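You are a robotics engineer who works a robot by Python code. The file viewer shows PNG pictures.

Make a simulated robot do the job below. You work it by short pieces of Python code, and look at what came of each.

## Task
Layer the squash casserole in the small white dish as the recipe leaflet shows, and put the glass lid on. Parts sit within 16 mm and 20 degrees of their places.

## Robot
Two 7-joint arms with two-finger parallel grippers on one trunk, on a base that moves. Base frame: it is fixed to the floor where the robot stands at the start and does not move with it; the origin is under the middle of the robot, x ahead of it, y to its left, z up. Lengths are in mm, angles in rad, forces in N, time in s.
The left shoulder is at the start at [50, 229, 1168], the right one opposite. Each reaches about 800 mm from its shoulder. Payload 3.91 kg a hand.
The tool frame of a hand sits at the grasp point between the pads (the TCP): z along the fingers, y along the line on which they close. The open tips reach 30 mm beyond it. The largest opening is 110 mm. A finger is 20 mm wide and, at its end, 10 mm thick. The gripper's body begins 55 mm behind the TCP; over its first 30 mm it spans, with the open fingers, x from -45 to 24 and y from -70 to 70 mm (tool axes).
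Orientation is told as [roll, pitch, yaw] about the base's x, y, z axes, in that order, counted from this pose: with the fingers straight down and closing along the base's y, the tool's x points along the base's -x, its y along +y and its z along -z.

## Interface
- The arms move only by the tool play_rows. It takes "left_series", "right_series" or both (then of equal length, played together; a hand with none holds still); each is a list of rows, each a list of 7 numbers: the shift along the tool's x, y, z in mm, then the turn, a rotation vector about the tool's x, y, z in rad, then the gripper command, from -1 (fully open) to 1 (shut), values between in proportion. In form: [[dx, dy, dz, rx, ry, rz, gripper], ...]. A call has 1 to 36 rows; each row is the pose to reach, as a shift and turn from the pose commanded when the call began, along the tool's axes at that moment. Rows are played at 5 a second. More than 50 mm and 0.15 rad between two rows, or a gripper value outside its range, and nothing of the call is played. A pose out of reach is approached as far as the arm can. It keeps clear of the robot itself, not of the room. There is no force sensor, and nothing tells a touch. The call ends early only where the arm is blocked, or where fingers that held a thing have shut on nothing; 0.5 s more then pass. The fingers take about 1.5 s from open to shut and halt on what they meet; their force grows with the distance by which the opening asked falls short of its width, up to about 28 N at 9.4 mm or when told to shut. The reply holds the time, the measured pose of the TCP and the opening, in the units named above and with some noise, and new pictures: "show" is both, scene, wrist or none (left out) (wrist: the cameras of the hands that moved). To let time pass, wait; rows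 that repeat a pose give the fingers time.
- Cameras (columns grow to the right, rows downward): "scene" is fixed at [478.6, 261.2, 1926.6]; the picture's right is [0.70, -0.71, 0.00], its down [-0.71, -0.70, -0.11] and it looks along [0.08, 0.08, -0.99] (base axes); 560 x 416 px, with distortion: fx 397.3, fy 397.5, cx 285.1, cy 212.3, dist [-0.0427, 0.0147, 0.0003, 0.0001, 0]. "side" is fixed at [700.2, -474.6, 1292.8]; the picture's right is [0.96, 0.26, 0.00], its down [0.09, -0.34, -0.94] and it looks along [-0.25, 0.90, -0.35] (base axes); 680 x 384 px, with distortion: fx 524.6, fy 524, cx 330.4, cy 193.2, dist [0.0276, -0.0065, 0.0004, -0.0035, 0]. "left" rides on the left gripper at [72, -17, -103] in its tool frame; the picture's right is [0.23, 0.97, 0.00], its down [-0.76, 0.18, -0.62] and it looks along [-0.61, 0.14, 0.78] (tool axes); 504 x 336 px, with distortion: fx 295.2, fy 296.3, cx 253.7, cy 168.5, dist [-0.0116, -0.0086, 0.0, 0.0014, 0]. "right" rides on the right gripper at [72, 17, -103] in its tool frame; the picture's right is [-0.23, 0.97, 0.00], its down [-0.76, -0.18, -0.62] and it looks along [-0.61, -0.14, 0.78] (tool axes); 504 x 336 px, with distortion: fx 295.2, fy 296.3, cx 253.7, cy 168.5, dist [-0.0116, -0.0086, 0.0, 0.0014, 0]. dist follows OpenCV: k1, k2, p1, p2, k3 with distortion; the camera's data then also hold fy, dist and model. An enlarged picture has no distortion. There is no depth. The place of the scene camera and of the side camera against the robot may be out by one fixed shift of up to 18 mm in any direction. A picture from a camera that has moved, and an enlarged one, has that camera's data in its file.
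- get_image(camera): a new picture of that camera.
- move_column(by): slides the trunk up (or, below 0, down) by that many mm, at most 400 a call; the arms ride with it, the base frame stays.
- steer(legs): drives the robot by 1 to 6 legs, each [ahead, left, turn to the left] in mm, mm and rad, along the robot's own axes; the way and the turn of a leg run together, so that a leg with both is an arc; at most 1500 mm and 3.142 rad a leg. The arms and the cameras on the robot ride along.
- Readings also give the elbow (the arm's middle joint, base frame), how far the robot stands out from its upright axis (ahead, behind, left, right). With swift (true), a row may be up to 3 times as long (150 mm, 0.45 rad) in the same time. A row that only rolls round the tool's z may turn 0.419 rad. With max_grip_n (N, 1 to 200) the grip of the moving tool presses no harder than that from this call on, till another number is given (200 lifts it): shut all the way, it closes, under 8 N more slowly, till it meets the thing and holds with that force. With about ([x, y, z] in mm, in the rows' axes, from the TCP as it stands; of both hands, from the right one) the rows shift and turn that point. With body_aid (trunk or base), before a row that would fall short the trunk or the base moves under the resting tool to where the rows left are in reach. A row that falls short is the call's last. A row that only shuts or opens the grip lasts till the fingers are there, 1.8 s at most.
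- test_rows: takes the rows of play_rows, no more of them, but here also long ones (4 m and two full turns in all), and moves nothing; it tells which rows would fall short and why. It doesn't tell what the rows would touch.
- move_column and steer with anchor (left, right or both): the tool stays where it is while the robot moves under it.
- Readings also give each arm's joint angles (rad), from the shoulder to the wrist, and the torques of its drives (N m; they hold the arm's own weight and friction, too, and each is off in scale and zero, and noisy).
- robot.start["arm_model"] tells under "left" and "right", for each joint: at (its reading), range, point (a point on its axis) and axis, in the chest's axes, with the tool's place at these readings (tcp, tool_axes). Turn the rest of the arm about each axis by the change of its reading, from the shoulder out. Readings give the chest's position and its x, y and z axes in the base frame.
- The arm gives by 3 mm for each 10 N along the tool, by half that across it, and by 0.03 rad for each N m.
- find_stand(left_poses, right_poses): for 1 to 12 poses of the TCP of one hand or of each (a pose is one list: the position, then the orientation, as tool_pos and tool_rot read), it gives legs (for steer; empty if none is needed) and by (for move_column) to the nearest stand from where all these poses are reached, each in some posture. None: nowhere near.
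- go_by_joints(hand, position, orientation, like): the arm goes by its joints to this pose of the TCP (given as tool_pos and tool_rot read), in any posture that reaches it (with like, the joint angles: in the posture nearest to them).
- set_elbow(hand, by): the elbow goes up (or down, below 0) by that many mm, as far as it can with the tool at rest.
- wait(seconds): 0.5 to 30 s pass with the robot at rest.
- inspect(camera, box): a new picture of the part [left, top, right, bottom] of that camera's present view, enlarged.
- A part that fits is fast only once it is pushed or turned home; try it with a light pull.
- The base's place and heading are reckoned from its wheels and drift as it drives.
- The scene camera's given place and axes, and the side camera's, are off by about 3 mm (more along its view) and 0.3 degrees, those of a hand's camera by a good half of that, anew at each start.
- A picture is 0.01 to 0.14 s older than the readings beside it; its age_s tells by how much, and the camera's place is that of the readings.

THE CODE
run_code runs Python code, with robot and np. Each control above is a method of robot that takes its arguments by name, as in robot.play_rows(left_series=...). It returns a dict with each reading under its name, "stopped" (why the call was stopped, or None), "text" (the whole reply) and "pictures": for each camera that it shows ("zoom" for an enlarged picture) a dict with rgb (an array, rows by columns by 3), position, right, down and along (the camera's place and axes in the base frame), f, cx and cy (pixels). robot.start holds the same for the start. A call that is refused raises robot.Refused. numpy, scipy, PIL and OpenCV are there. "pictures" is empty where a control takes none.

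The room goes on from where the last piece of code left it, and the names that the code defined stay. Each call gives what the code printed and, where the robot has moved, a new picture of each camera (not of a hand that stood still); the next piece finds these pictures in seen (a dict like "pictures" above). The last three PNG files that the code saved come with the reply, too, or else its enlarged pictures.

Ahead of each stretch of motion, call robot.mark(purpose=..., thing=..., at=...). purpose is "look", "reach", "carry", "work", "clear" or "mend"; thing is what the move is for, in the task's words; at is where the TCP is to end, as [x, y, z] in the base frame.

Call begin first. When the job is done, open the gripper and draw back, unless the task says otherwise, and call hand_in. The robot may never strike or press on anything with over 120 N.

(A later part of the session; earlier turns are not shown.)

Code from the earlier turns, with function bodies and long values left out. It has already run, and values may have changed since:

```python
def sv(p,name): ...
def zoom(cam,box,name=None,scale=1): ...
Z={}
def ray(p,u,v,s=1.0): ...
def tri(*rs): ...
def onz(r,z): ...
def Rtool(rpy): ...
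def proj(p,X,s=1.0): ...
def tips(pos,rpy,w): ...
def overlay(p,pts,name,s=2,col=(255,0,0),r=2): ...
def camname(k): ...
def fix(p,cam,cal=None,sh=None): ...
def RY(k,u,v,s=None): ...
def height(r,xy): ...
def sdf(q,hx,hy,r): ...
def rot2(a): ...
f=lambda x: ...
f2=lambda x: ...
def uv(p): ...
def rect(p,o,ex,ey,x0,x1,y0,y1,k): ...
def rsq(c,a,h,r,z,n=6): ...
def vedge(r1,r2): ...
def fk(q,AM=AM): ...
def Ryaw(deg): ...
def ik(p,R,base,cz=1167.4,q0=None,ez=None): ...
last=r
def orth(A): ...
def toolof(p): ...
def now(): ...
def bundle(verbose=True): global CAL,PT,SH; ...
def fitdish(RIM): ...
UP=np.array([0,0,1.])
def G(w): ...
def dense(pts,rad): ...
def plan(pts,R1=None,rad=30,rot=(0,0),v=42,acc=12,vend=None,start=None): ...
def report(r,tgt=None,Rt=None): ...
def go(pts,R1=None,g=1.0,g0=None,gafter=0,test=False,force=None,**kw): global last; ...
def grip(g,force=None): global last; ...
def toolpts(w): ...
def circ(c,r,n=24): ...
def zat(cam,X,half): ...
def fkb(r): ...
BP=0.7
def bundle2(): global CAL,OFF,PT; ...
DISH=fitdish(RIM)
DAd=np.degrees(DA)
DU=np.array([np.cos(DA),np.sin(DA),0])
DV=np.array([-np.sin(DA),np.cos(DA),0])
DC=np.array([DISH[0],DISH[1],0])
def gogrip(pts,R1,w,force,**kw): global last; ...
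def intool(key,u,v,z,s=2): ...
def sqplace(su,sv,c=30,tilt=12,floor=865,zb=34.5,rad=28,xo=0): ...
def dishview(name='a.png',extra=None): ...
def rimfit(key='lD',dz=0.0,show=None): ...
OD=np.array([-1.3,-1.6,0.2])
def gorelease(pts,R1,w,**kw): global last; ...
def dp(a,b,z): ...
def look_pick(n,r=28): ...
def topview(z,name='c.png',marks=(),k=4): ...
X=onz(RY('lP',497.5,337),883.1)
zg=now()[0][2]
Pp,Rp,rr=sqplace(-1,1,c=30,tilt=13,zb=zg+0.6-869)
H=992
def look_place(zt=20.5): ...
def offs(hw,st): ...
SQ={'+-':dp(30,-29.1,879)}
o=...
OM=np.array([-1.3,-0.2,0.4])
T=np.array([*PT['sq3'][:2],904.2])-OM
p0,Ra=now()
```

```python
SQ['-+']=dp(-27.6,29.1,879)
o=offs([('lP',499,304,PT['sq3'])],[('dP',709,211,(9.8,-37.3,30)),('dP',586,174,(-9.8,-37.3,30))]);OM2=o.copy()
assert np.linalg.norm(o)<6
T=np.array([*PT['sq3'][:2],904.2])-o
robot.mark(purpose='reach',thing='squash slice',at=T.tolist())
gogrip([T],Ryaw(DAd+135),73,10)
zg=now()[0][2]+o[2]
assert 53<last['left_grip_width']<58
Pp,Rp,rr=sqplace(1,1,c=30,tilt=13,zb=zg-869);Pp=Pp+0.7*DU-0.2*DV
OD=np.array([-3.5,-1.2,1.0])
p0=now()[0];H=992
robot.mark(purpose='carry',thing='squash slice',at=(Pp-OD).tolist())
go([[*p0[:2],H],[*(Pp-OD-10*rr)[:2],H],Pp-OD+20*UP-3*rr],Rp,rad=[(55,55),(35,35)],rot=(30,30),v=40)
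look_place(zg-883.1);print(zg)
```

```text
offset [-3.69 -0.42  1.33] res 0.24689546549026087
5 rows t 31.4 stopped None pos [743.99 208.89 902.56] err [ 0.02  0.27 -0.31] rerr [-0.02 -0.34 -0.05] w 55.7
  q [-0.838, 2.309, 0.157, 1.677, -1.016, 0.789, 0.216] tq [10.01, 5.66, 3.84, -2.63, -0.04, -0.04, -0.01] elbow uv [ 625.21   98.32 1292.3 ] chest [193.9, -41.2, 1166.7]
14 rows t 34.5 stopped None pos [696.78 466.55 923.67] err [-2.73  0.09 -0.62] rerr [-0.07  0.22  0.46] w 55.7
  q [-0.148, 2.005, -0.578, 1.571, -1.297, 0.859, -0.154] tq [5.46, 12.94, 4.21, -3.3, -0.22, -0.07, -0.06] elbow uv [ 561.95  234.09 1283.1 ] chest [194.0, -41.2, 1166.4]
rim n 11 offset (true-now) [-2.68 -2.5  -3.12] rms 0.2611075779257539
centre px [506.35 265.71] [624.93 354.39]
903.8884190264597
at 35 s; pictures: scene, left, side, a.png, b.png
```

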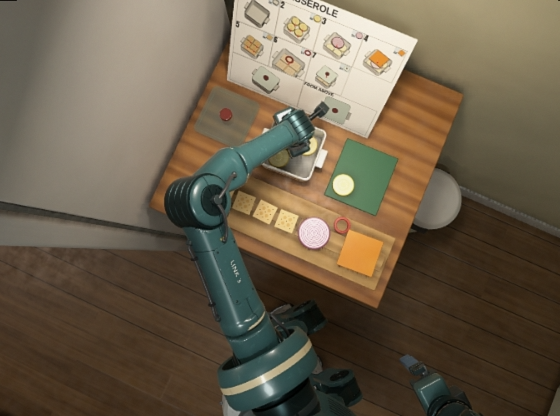

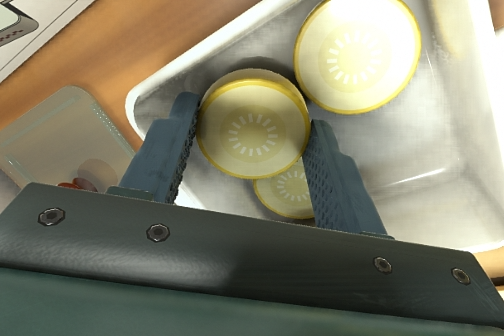

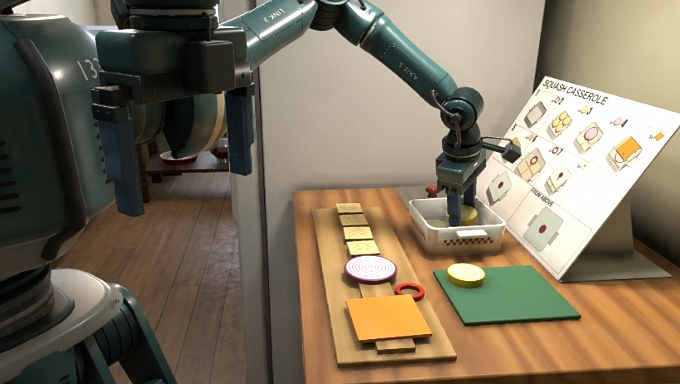

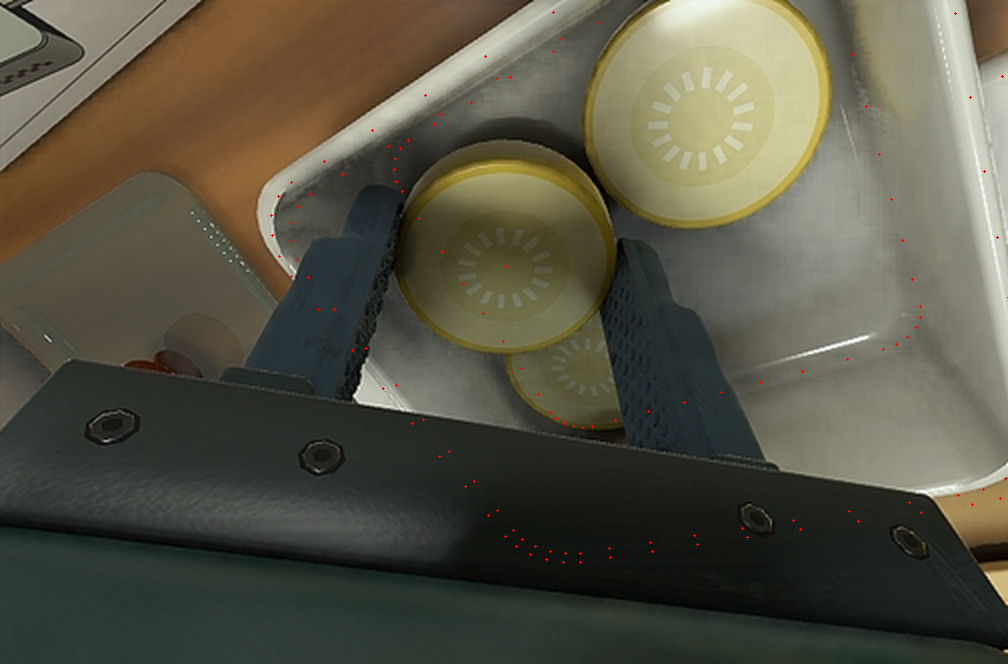

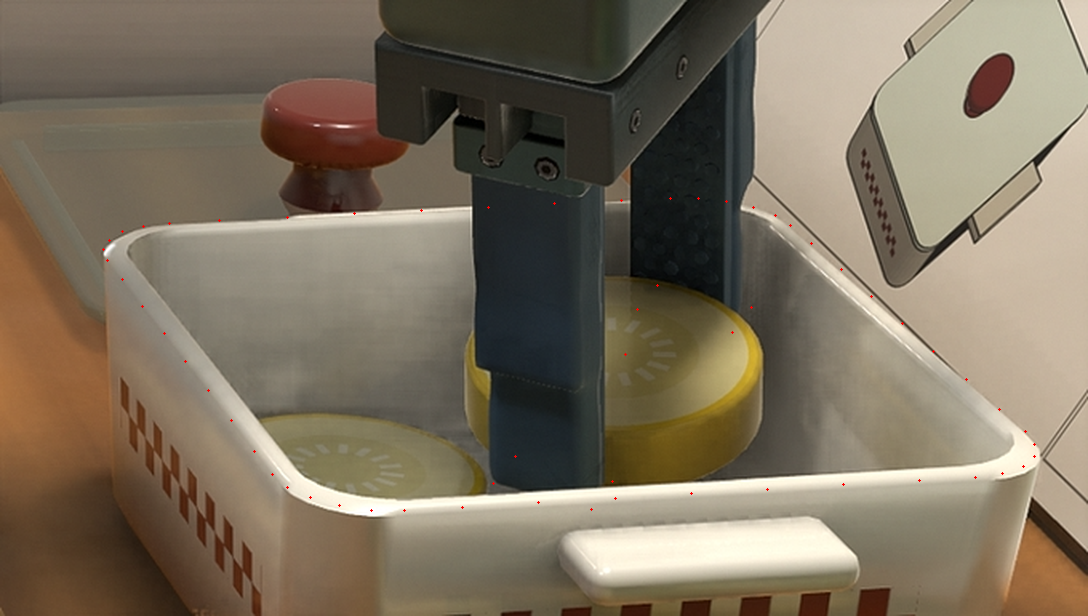

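```python
sp=fix(Z['sT'],'scene')['position']
def sray(X): d=X-sp;return sp,d/np.linalg.norm(d)
X,e=tri(sray(SQ['-+']),RY('dD',343,473));print('slice top',X,e);ZS=X[2]
for k in SQ: SQ[k]=onz(sray(SQ[k]),ZS)
o=offs([('lD',700,119,SQ['+-']),('lD',585,365,SQ['-+'])],[('dD',614.5,351,(-.5,-.3,20.8))])
def dd(X): return np.array([(X-DC)@DU,(X-DC)@DV,X[2]])
print({k:dd(v) for k,v in SQ.items()},intool('lD',505,268,20.8))
```

```text
slice top [647.01 451.97 879.99] [0.1, 0.1]
offset [-1.48 -3.64  1.37] res 0.8306626349394164
{'+-': array([ 29.72, -29.15, 879.99]), '-+': array([-27.83,  28.99, 879.99])} [-0.74 -0.17 20.8 ]
at 35 s; pictures: none, as the robot has not moved
```

```python
o=np.array([-2.0,-3.2,1.2])
Pp,Rp,rr=sqplace(1,1,c=30,tilt=13,zb=zg-869,floor=866,xo=-0.7);Pp=Pp+0.4*DU-0.3*DV
T=Pp-o-0.3*UP
robot.mark(purpose='carry',thing='squash slice',at=T.tolist())
gorelease([T+14*UP,T],Rp,61,rad=5,vend=4,acc=6)
dishview(extra=np.vstack([circ(dp(30,30,880)-o,28),dp(30,30,880)-o,SQ['+-']-o,SQ['-+']-o]))
Z['dD']=zat('side',DC+925*UP,100);overlay(fix(Z['dD'],'side'),np.vstack([rsq(DISH,DISH[3],70.8,18,DISH[2]),circ(dp(30,30,880),28),SQ['-+']]),'b.png',1.6,(255,0,0),1)
```

```text
5 rows t 35.8 stopped None pos [700.22 469.72 905.94] err [ 0.69 -1.06  1.15] rerr [-0.25  0.28  0.  ] w 61.2
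  q [-0.195, 1.955, -0.541, 1.536, -1.333, 0.846, -0.155] tq [5.51, 13.49, 3.65, -3.3, -0.36, -0.12, -0.03] elbow uv [ 563.4   236.75 1267.8 ] chest [193.8, -41.4, 1166.4]
at 36 s; pictures: scene, left, side, a.png, b.png
```

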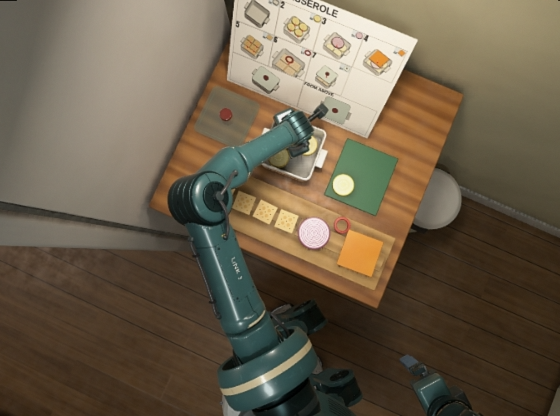

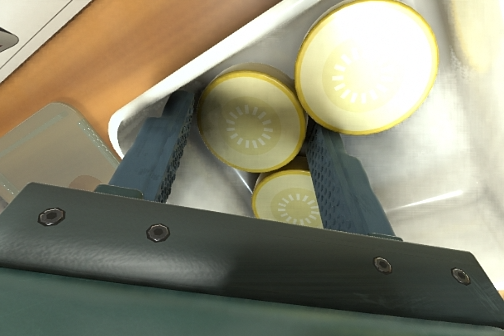

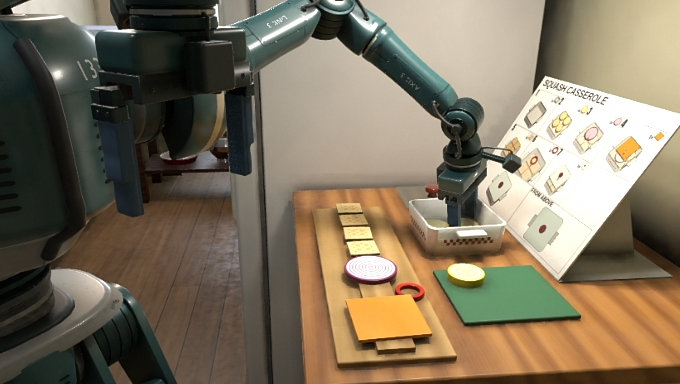

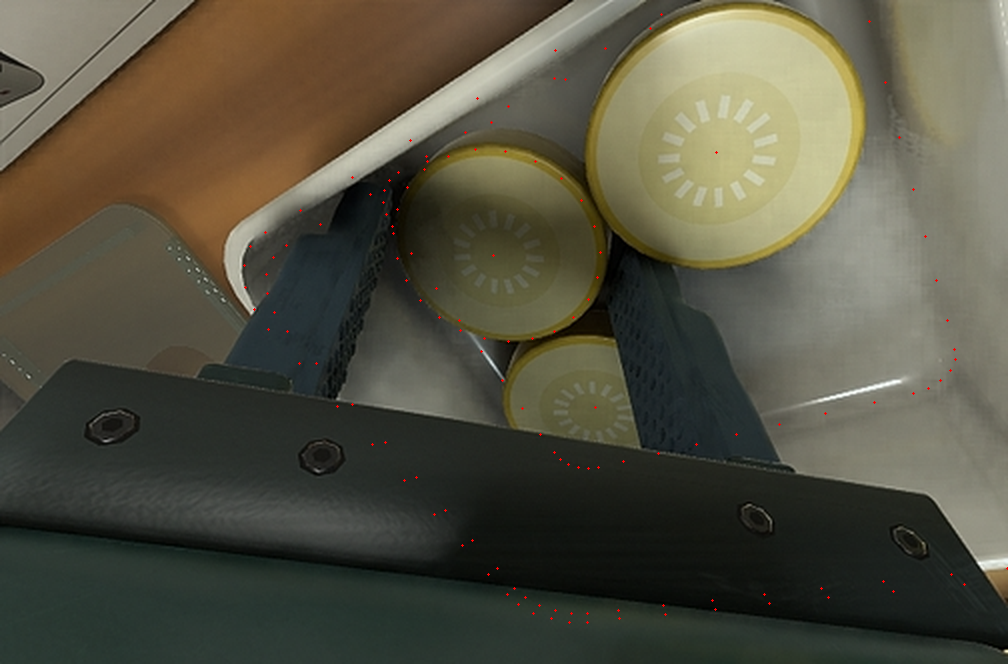

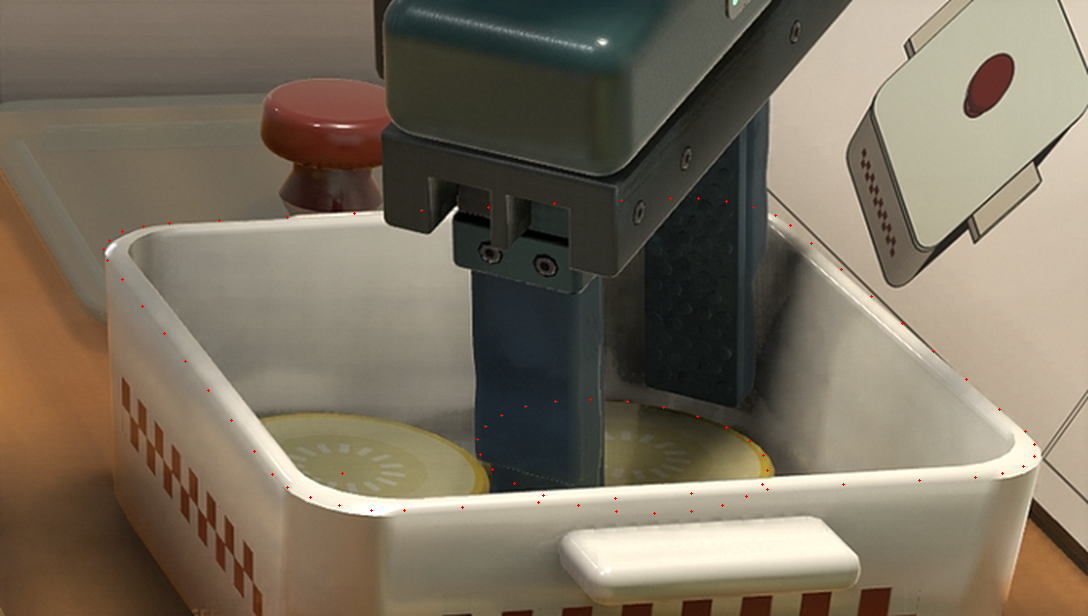

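```python
T=np.array([*PT['sq1'][:2],904.2])-np.array([-3.2,-1,1.3])
p0,Ra=now()
robot.mark(purpose='reach',thing='squash slice',at=T.tolist())
go([p0-Ra[:,2]*82,[*T[:2],982],T+22*UP],Ryaw(DAd+135),g=G(73),g0=G(61),gafter=55,rad=[(30,35),(40,40)],rot=(45,20),v=42)
look_pick('sq1');topview(880,marks=[(30,30),(30,-30),(-30,30),(-30,-30)])
```

```text
12 rows t 38.6 stopped None pos [715.63 279.83 922.48] err [ 0.4   1.18 -2.42] rerr [ 0.28 -0.37 -0.04] w 73.6
  q [-0.552, 2.117, -0.045, 1.754, -1.138, 0.89, 0.131] tq [8.17, 8.13, 4.27, -2.31, -0.12, -0.09, -0.02] elbow uv [ 597.62  174.03 1293.  ] chest [194.0, -41.2, 1166.7]
[[172.65 356.71 603.83 212.24]
 [185.08 207.7  718.43 245.14]
 [744.62 468.29 413.56 389.42]
 [802.17 338.66 533.61 427.24]
 [508.14 334.94 540.26 370.35]]
at 39 s; pictures: scene, left, side, a.png, b.png, c.png
```

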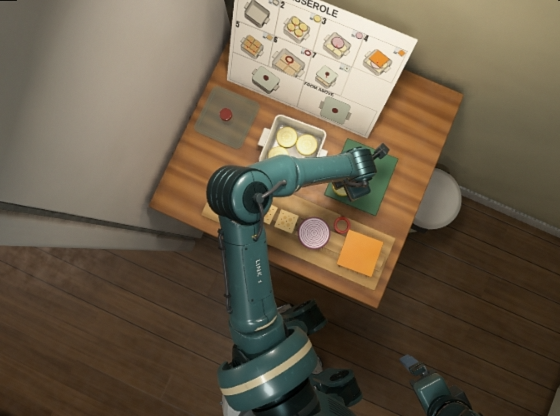

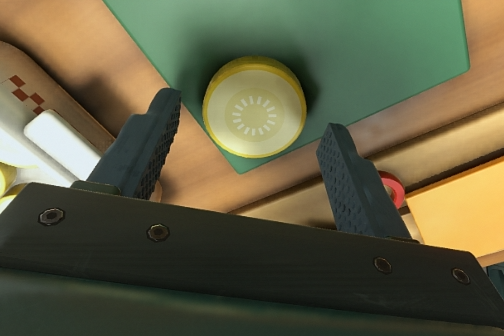

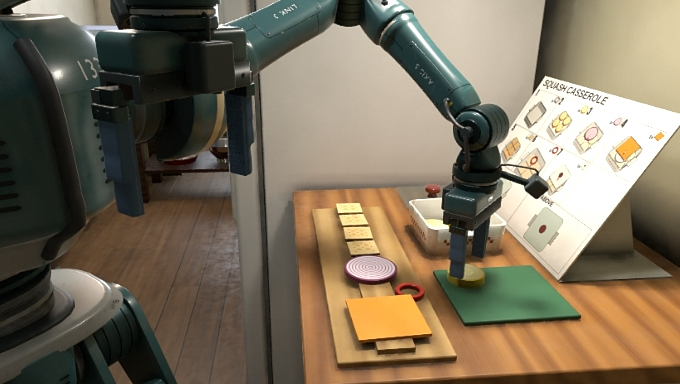

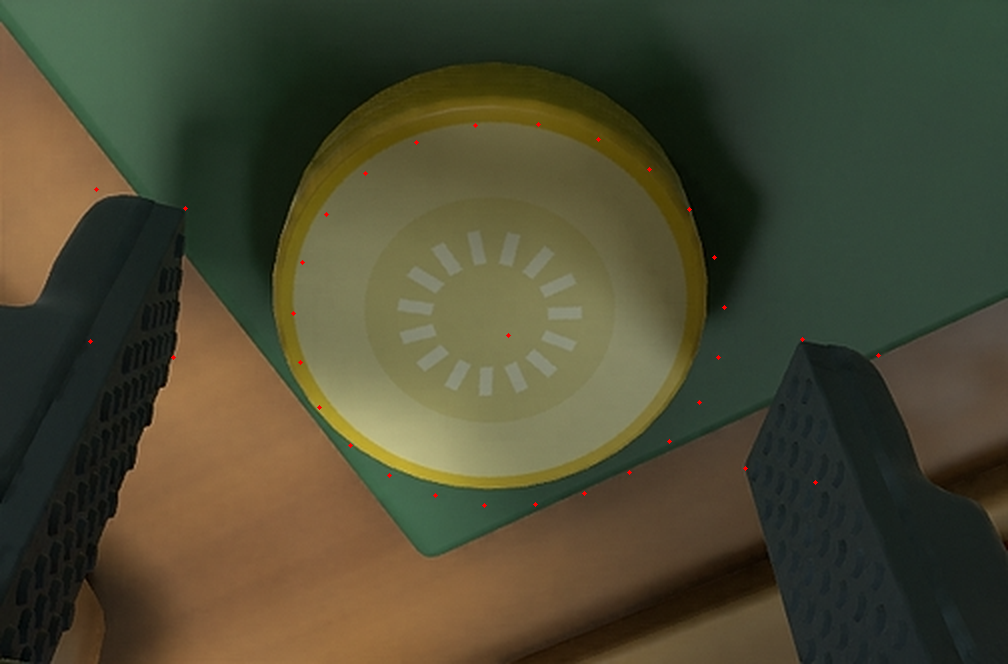

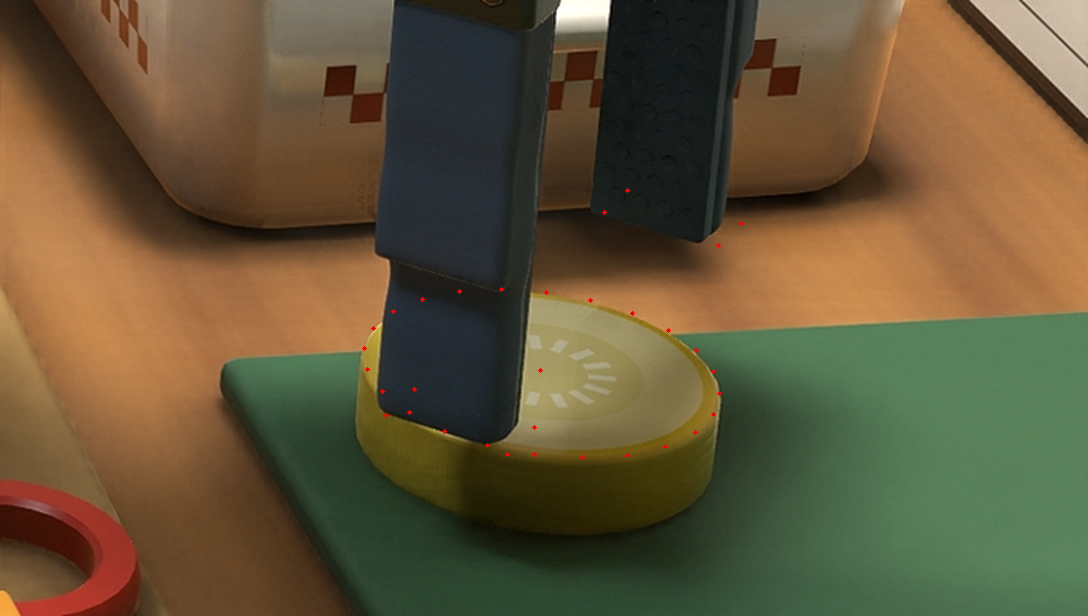

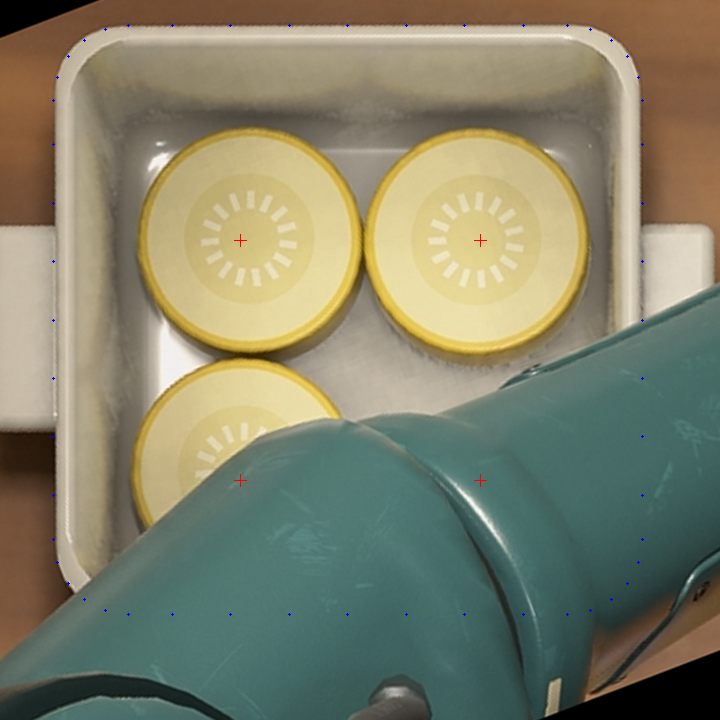

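```python
SQ['++']=dp(30.3,27.7,880);SQ['+-']=dp(30,-29,880)
o=offs([('lP',490,314,PT['sq1'])],[('dP',704,243,(9.8,-37.5,30)),('dP',591,211,(-9.8,-37.5,30))])
assert np.linalg.norm(o)<6
T=np.array([*PT['sq1'][:2],904.2])-o
robot.mark(purpose='reach',thing='squash slice',at=T.tolist())
gogrip([T],Ryaw(DAd+135),73,10)
zg=now()[0][2]+o[2]
assert 53<last['left_grip_width']<58
Pp,Rp,rr=sqplace(-1,-1,c=30,tilt=13,zb=zg-869,floor=866)
OD=np.array([-2.5,-2.2,1.0])
p0=now()[0];H=992
robot.mark(purpose='carry',thing='squash slice',at=(Pp-OD).tolist())
go([[*p0[:2],H],[*(Pp-OD-8*rr)[:2],H],Pp-OD+21*UP-2*rr],Rp,rad=[(35,35),(35,35)],rot=(30,30),v=38)
look_place(zg-883.1);print(zg)
```

```text
offset [-2.39 -2.09  1.18] res 0.27134475462323904
4 rows t 41.2 stopped None pos [714.63 280.15 905.12] err [0.21 0.41 2.1 ] rerr [-0.06 -0.21  0.01] w 55.0
  q [-0.616, 2.105, -0.024, 1.744, -1.15, 0.848, 0.134] tq [7.77, 8.41, 4.34, -2.24, -0.04, -0.04, -0.02] elbow uv [ 601.98  168.38 1281.1 ] chest [193.9, -41.2, 1166.7]
11 rows t 43.9 stopped None pos [672.71 408.24 926.57] err [-2.28 -1.27 -2.07] rerr [-0.07  0.24  0.07] w 55.0
  q [0.08, 1.859, -0.628, 1.48, -0.958, 1.173, -0.438] tq [4.25, 13.13, 5.37, -2.4, 0.1, 0.06, -0.06] elbow uv [ 548.34  258.53 1244.1 ] chest [193.9, -41.2, 1166.7]
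rim n 8 offset (true-now) [-3.41 -3.34  4.07] rms 0.25598936678610384
centre px [506.34 260.74] [458.05 470.51]
906.296442225131
at 44 s; pictures: scene, left, side, a.png, b.png
```

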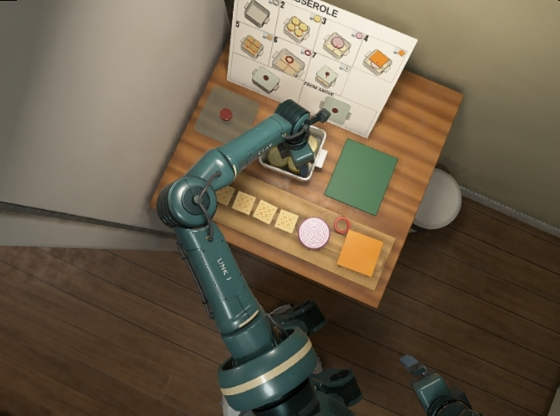

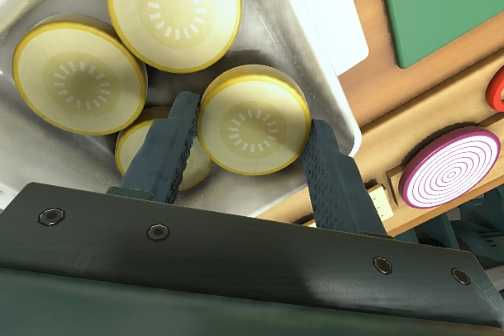

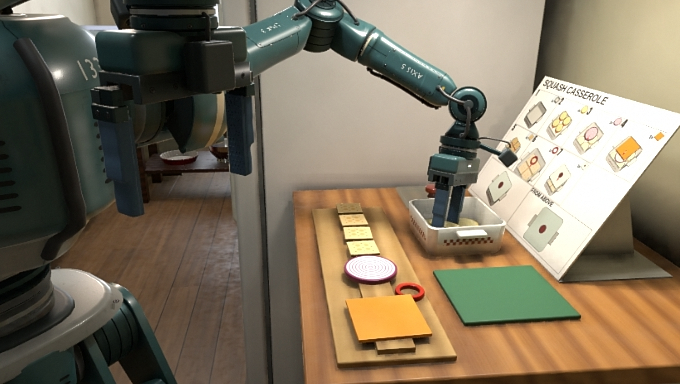

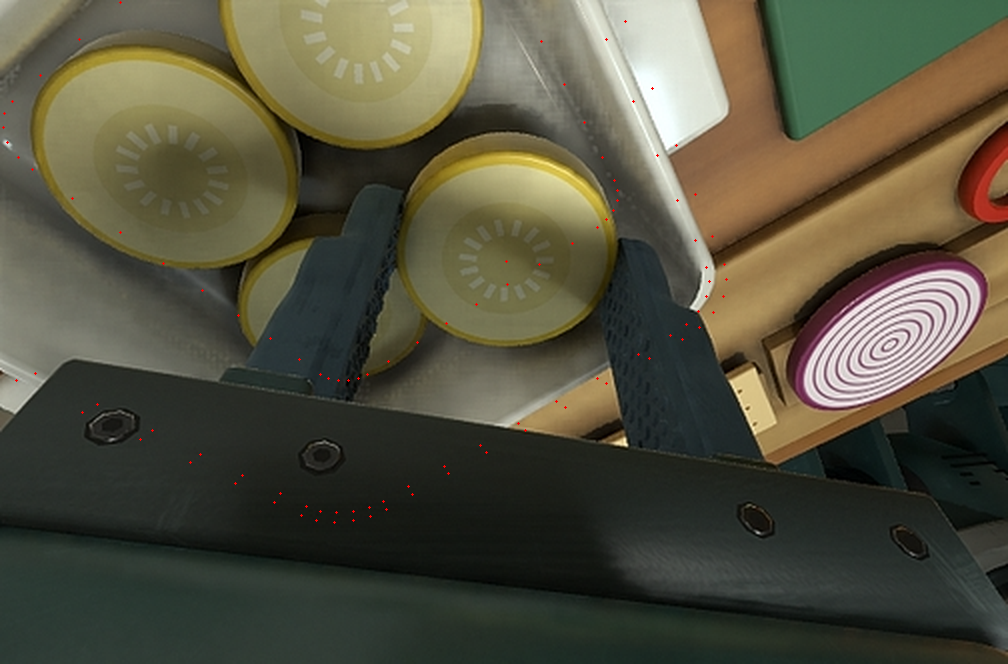

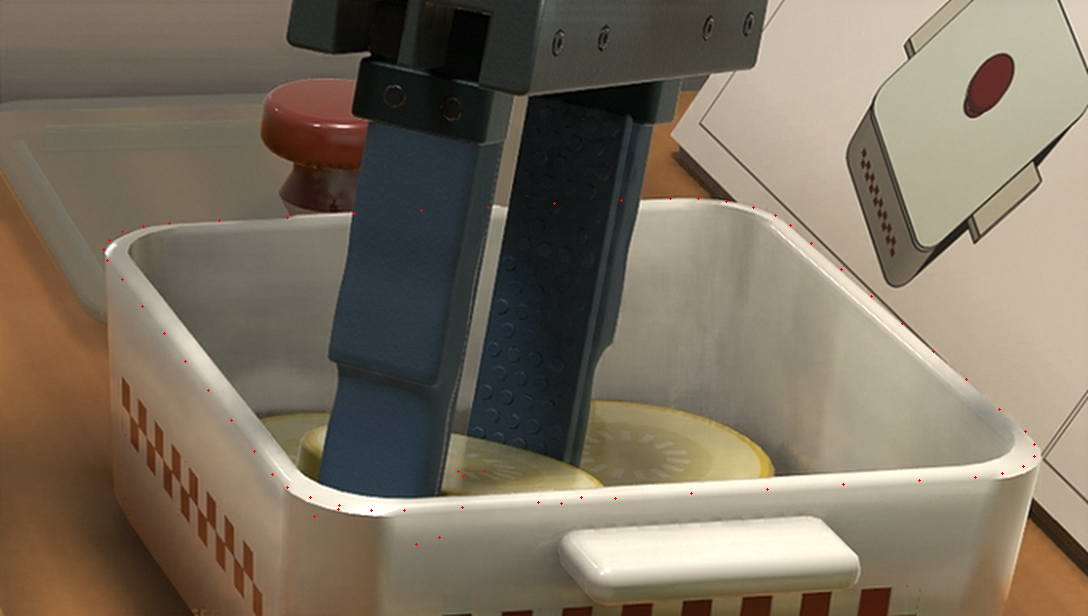

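```python
o=offs([('lD',172,170,SQ['++']),('lD',357,25,SQ['+-']),('lD',891,346,PT['onion'])],[])
print(intool('lD',506.5,261,zg-883.1))
assert np.linalg.norm(o-np.array([-2.8,-2.8,.8]))<2.5
E=np.array([-1.9,-0.1,-1.5])
Pp,Rp,rr=sqplace(-1,-1,c=30,tilt=13,zb=zg-869,floor=866)
T=Pp-o+0.5*E
robot.mark(purpose='carry',thing='squash slice',at=T.tolist())
gorelease([T+14*UP,T],Rp,60.5,rad=5,vend=4,acc=6)
E=0.8*(E+now()[0]-T)
dishview(extra=np.vstack([circ(dp(-30,-30,880)-o,28),dp(-30,-30,880)-o,SQ['+-']-o,SQ['-+']-o,SQ['++']-o]))
```

```text
offset [-1.84 -2.49 -0.22] res 0.3603209654414159
[-0.06  0.06 23.2 ]
5 rows t 45.1 stopped None pos [675.26 406.9  909.23] err [ 2.61 -0.99  1.12] rerr [-0.12  0.2   0.03] w 60.0
  q [0.058, 1.817, -0.616, 1.466, -0.99, 1.154, -0.433] tq [5.03, 13.84, 5.05, -1.83, 0.17, 0.02, -0.03] elbow uv [ 553.12  260.65 1234.1 ] chest [193.8, -41.2, 1166.7]
at 45 s; pictures: scene, left, side, a.png
```

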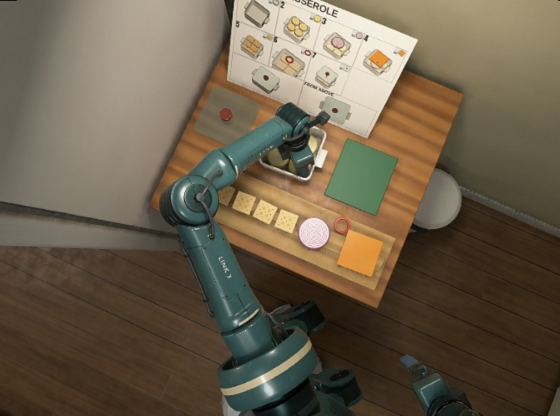

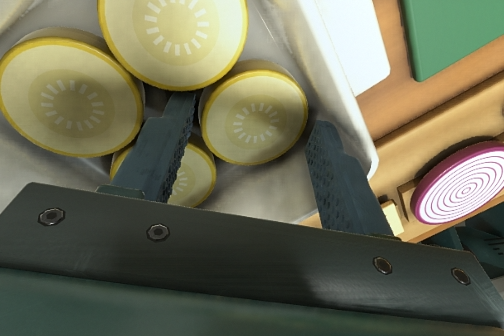

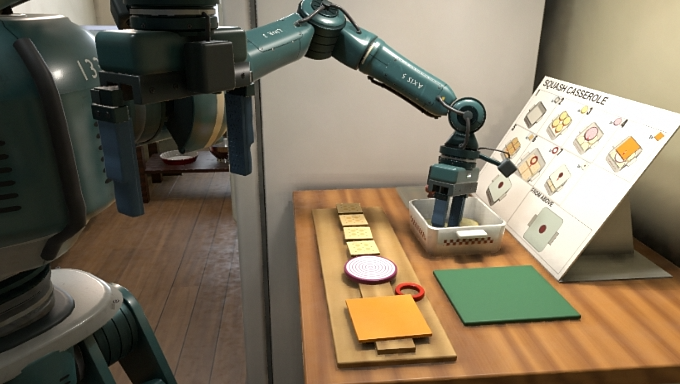

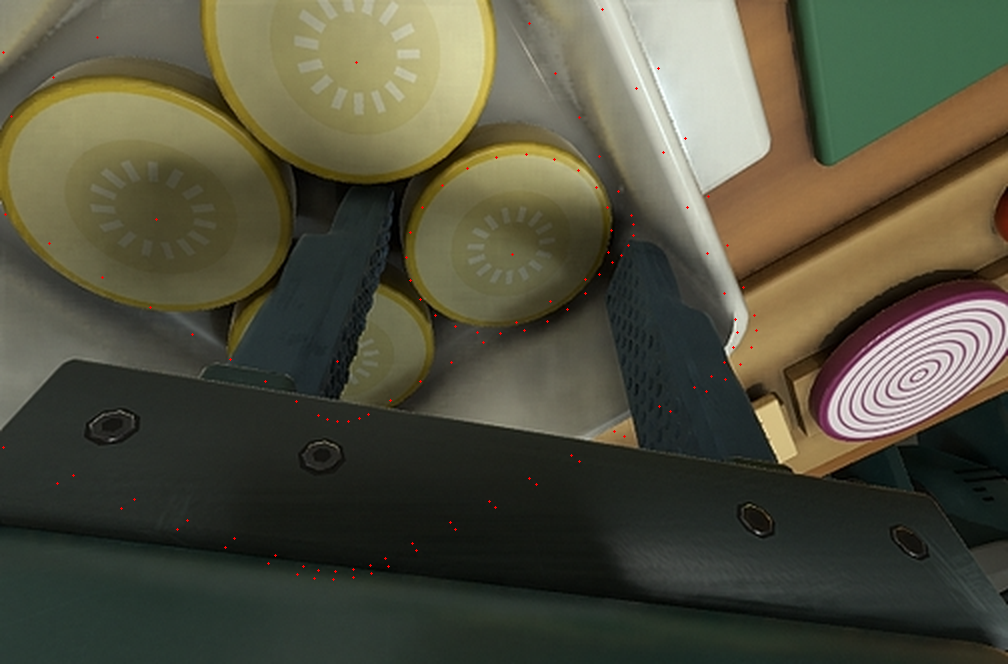

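```python
def track(T):
    global E
    E=0.8*(E+now()[0]-np.array(T))
T=np.array([*PT['onion'][:2],910.8])-np.array([-1.5,-1.5,0.5])
p0,Ra=now()
robot.mark(purpose='reach',thing='onion slice',at=T.tolist())
args=dict(pts=[p0-Ra[:,2]*80,[*T[:2],985],T+22*UP],R1=Ryaw(DAd+90),g=G(100),g0=G(60.5),gafter=65,rad=[(28,35),(60,40)],rot=(45,15),v=42)
go(**args);track(T+22*UP)
look_pick('onion',42);topview(880,marks=[(30,30),(30,-30),(-30,30),(-30,-30)])
```

```text
13 rows t 48.1 stopped None pos [567.3  245.79 931.6 ] err [-1.   -0.11 -0.7 ] rerr [ 0.11 -0.02 -0.46] w 100.1
  q [0.03, 2.121, -0.557, 2.353, -1.478, 0.84, -0.26] tq [3.46, 8.33, 3.47, -1.24, -0.1, -0.1, -0.01] elbow uv [ 530.93  231.49 1321.6 ] chest [193.9, -41.1, 1166.7]
[[ 70.91 386.12 841.47 237.06]
 [ 73.95 231.36 873.05 292.68]
 [855.17 539.14 239.42 273.92]
 [920.22 410.99 257.57 331.27]
 [508.55 336.65 547.77 365.6 ]]
at 48 s; pictures: scene, left, side, a.png, b.png, c.png
```

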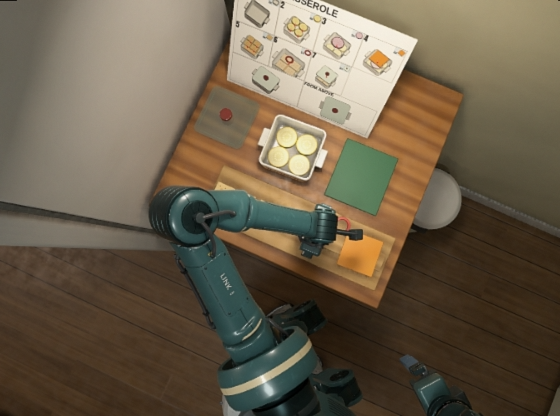

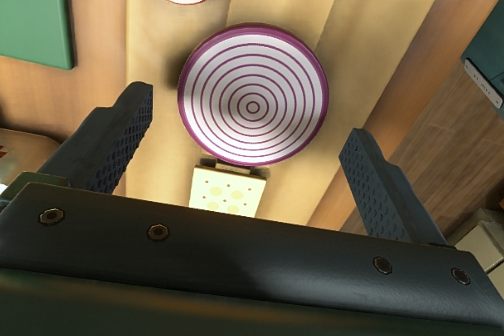

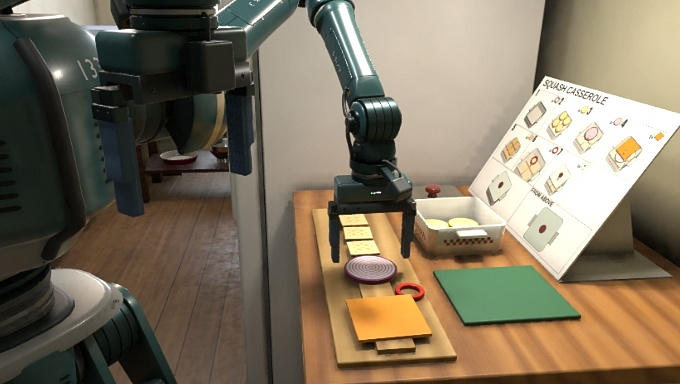

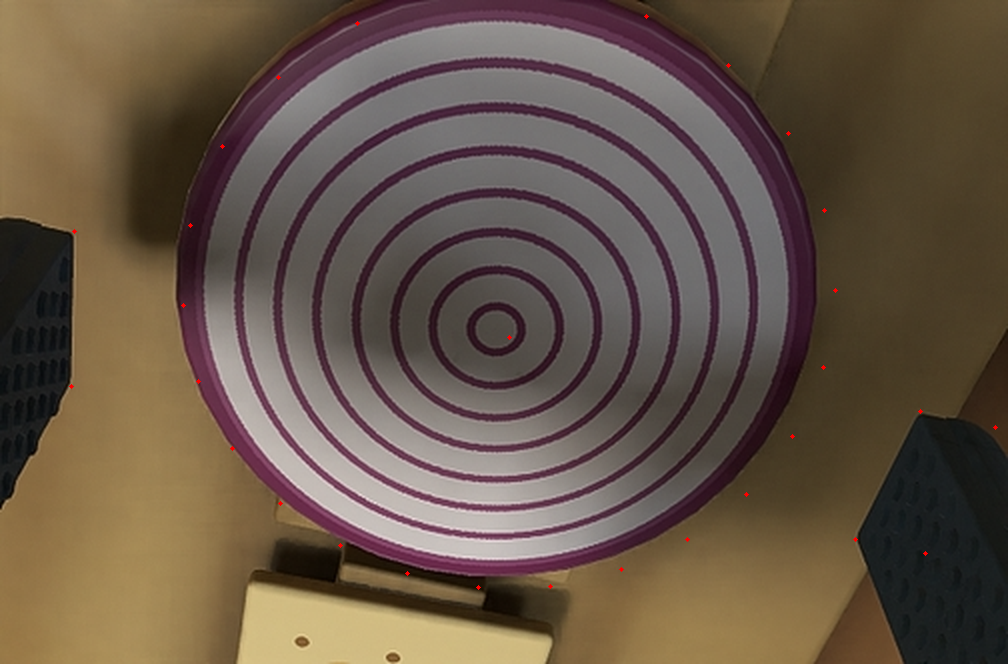

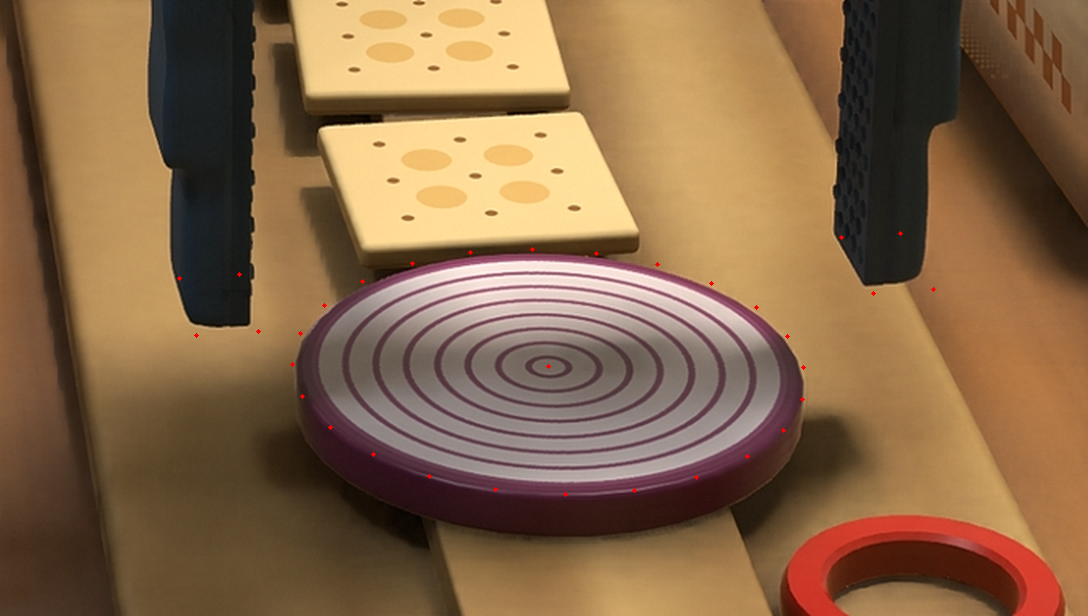

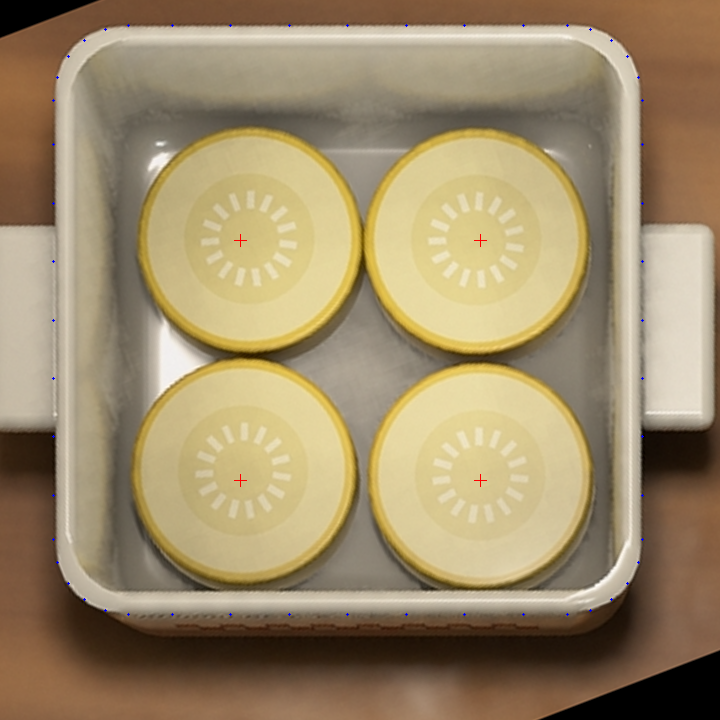

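```python
SQ['--']=dp(-28.9,-30.1,880)
o=offs([('lP',496,329,PT['onion'])],[('dP',865,285,(9.8,-50.7,30)),('dP',249,325,(9.8,50.7,30))])
a=onz(RY('dP',566,492),887.1-.5);print('onion bottom',height(RY('dP',566,537),a))
assert np.linalg.norm(o)<5
T=np.array([*PT['onion'][:2],910.7])-o+0.5*E
robot.mark(purpose='reach',thing='onion slice',at=T.tolist())
gogrip([T],Ryaw(DAd+90),100,10);track(T)
zg=now()[0][2]+o[2];print(zg,E)
assert 79<last['left_grip_width']<85
OD=np.array([-1.9,-2.3,0.7])
T=dp(0,0,max(zg+880-879.1,910.3))-OD+0.5*E
p0=now()[0];H=990
robot.mark(purpose='carry',thing='onion slice',at=T.tolist())
go([[*p0[:2],H],[*T[:2],H],T],Ryaw(DAd+90),rad=[(55,55),(35,35)],rot=(30,30),v=40,vend=4);track(T)
look_place(zg-887.1)
```

```text
offset [-1.31 -0.68  1.42] res 0.21325856612039895
onion bottom [577.78 205.62 878.56]
4 rows t 50.6 stopped None pos [567.35 246.69 908.21] err [-0.59  2.   -0.67] rerr [0.25 0.06 0.12] w 82.7
  q [-0.045, 2.054, -0.545, 2.328, -1.58, 0.827, -0.195] tq [3.95, 8.78, 3.75, -0.63, -0.01, 0.0, -0.01] elbow uv [ 546.72  235.47 1303.7 ] chest [193.9, -41.2, 1166.7]
909.6253877270516 [-0.75  0.97 -1.18]
16 rows t 54.2 stopped None pos [684.98 439.64 910.04] err [-0.52  0.4   0.8 ] rerr [0.01 0.03 0.15] w 82.7
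  q [0.133, 1.838, -0.675, 1.518, -1.239, 1.07, -1.077] tq [4.1, 12.91, 5.53, -2.14, -0.13, -0.02, 0.04] elbow uv [ 549.11  260.81 1239.5 ] chest [193.9, -41.2, 1166.7]
rim n 5 offset (true-now) [-2.22 -0.94  1.87] rms 0.07599360004187047
centre px [506.33 262.12] [539.7  483.57]
at 54 s; pictures: scene, left, side, a.png, b.png
```

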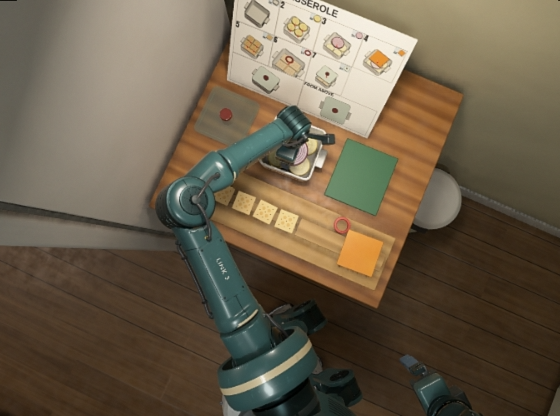

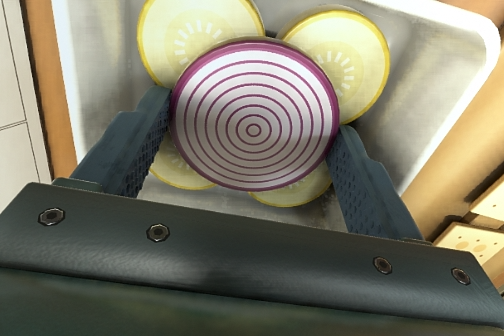

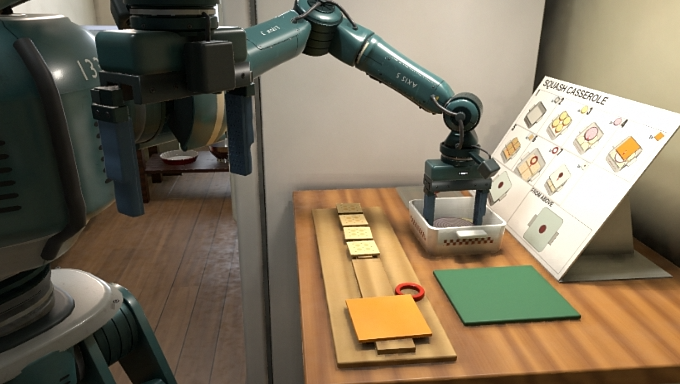

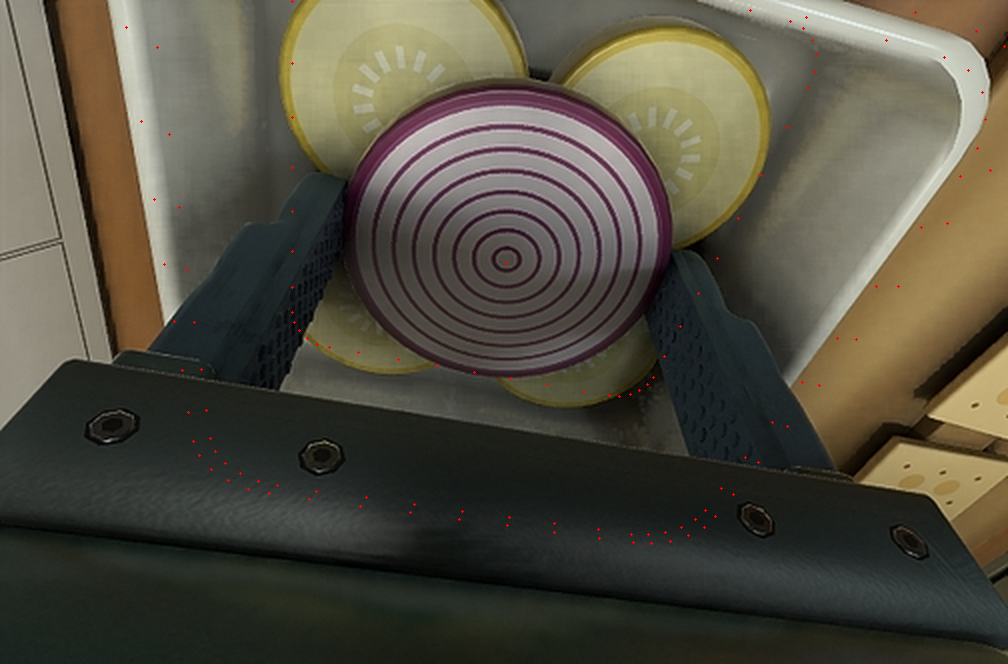

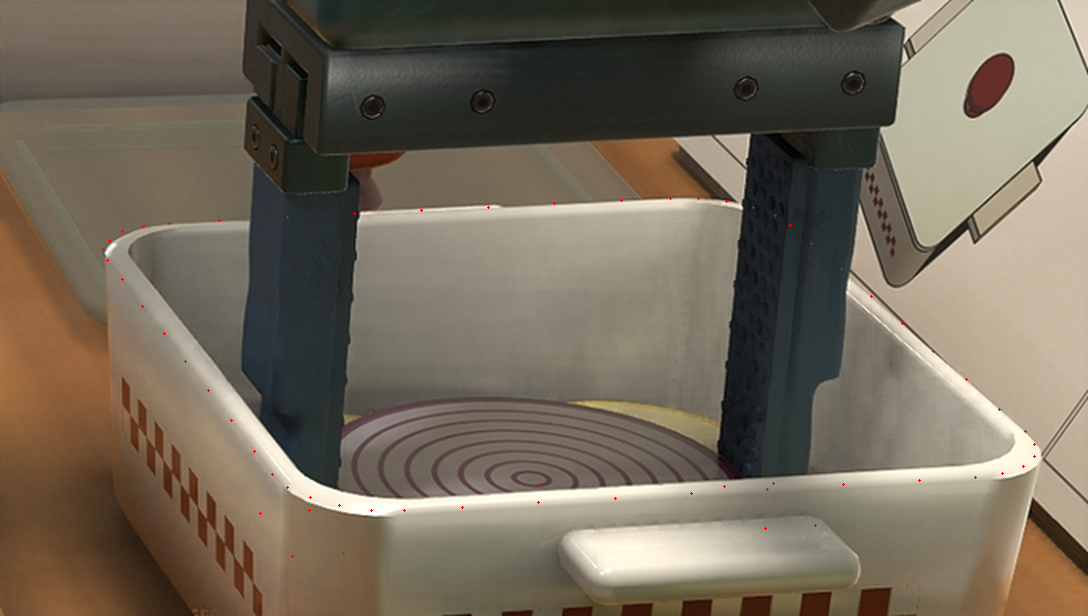

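```python
print(offs([('lD',403,93,SQ['+-']),('lD',650,152,SQ['--'])],[('dD',532,479,intool('lD',507.5,259.5,22.5))]))
p0,Ra=now()
robot.mark(purpose='clear',thing='onion slice',at=(p0+70*UP).tolist())
grip(G(89))
PT['cheese']=np.mean([PT[k] for k in('chA','chB','chC','chD')],0)
q=np.array([PT[k] for k in('chA','chB','chC','chD')]); e=np.roll(q,-1,0)-q;CA=np.mean(np.degrees(np.arctan2(e[:,1],e[:,0]))%90);print(CA,np.linalg.norm(e,axis=1))
T=np.array([*PT['cheese'][:2],907])-np.array([-1.8,0.3,1.4])
robot.mark(purpose='reach',thing='cheese slice',at=T.tolist())
go([[*p0[:2],990],[*T[:2],985],T+22*UP],Ryaw(CA+90),g=G(108),g0=G(89),gafter=70,rad=[(35,40),(80,45)],rot=(45,15),v=45);track(T+22*UP)
look_pick('cheese',0.1);Z['lP']=zoom('left',[110,0,400,193]);overlay(fix(Z['lP'],'left'),q,'a.png',2);print(proj(fix(Z['lP'],'left'),q,2));topview(888,marks=[(0,0)])
```

```text
offset [-2.76 -1.1   1.75] res 1.0770744751829127
[-2.76 -1.1   1.75]
t 54.8 stopped None pos [685.08 439.66 909.95] err None rerr None w 88.8
  q [0.133, 1.836, -0.675, 1.518, -1.239, 1.07, -1.077] tq [4.57, 13.3, 5.22, -2.05, -0.02, -0.02, -0.01] elbow uv [ 549.11  260.81 1239.5 ] chest [193.9, -41.2, 1166.8]
23.97975379466912 [94.59 94.58 94.52 94.68]
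15 rows t 58.2 stopped None pos [612.74 122.14 927.63] err [-2.27 -1.2   0.03] rerr [-0.33 -0.18 -0.23] w 106.0
  q [-0.667, 2.314, 0.227, 2.229, -1.386, 0.791, 0.098] tq [8.11, 4.98, 3.57, -1.08, -0.14, -0.1, 0.02] elbow uv [ 606.   111.3 1321.7] chest [193.8, -41.7, 1168.2]
[[ 64.87 364.22 897.27 221.77]
 [ 65.71 208.55 942.2  298.49]
 [894.88 526.2  148.11 281.48]
 [961.4  398.7  173.53 361.47]
 [507.64 334.78 544.7  372.57]]
[[184.63 565.65]
 [210.22 -10.5 ]
 [894.11 160.97]
 [674.81 649.86]]
at 58 s; pictures: scene, left, side, b.png, a.png, c.png
```

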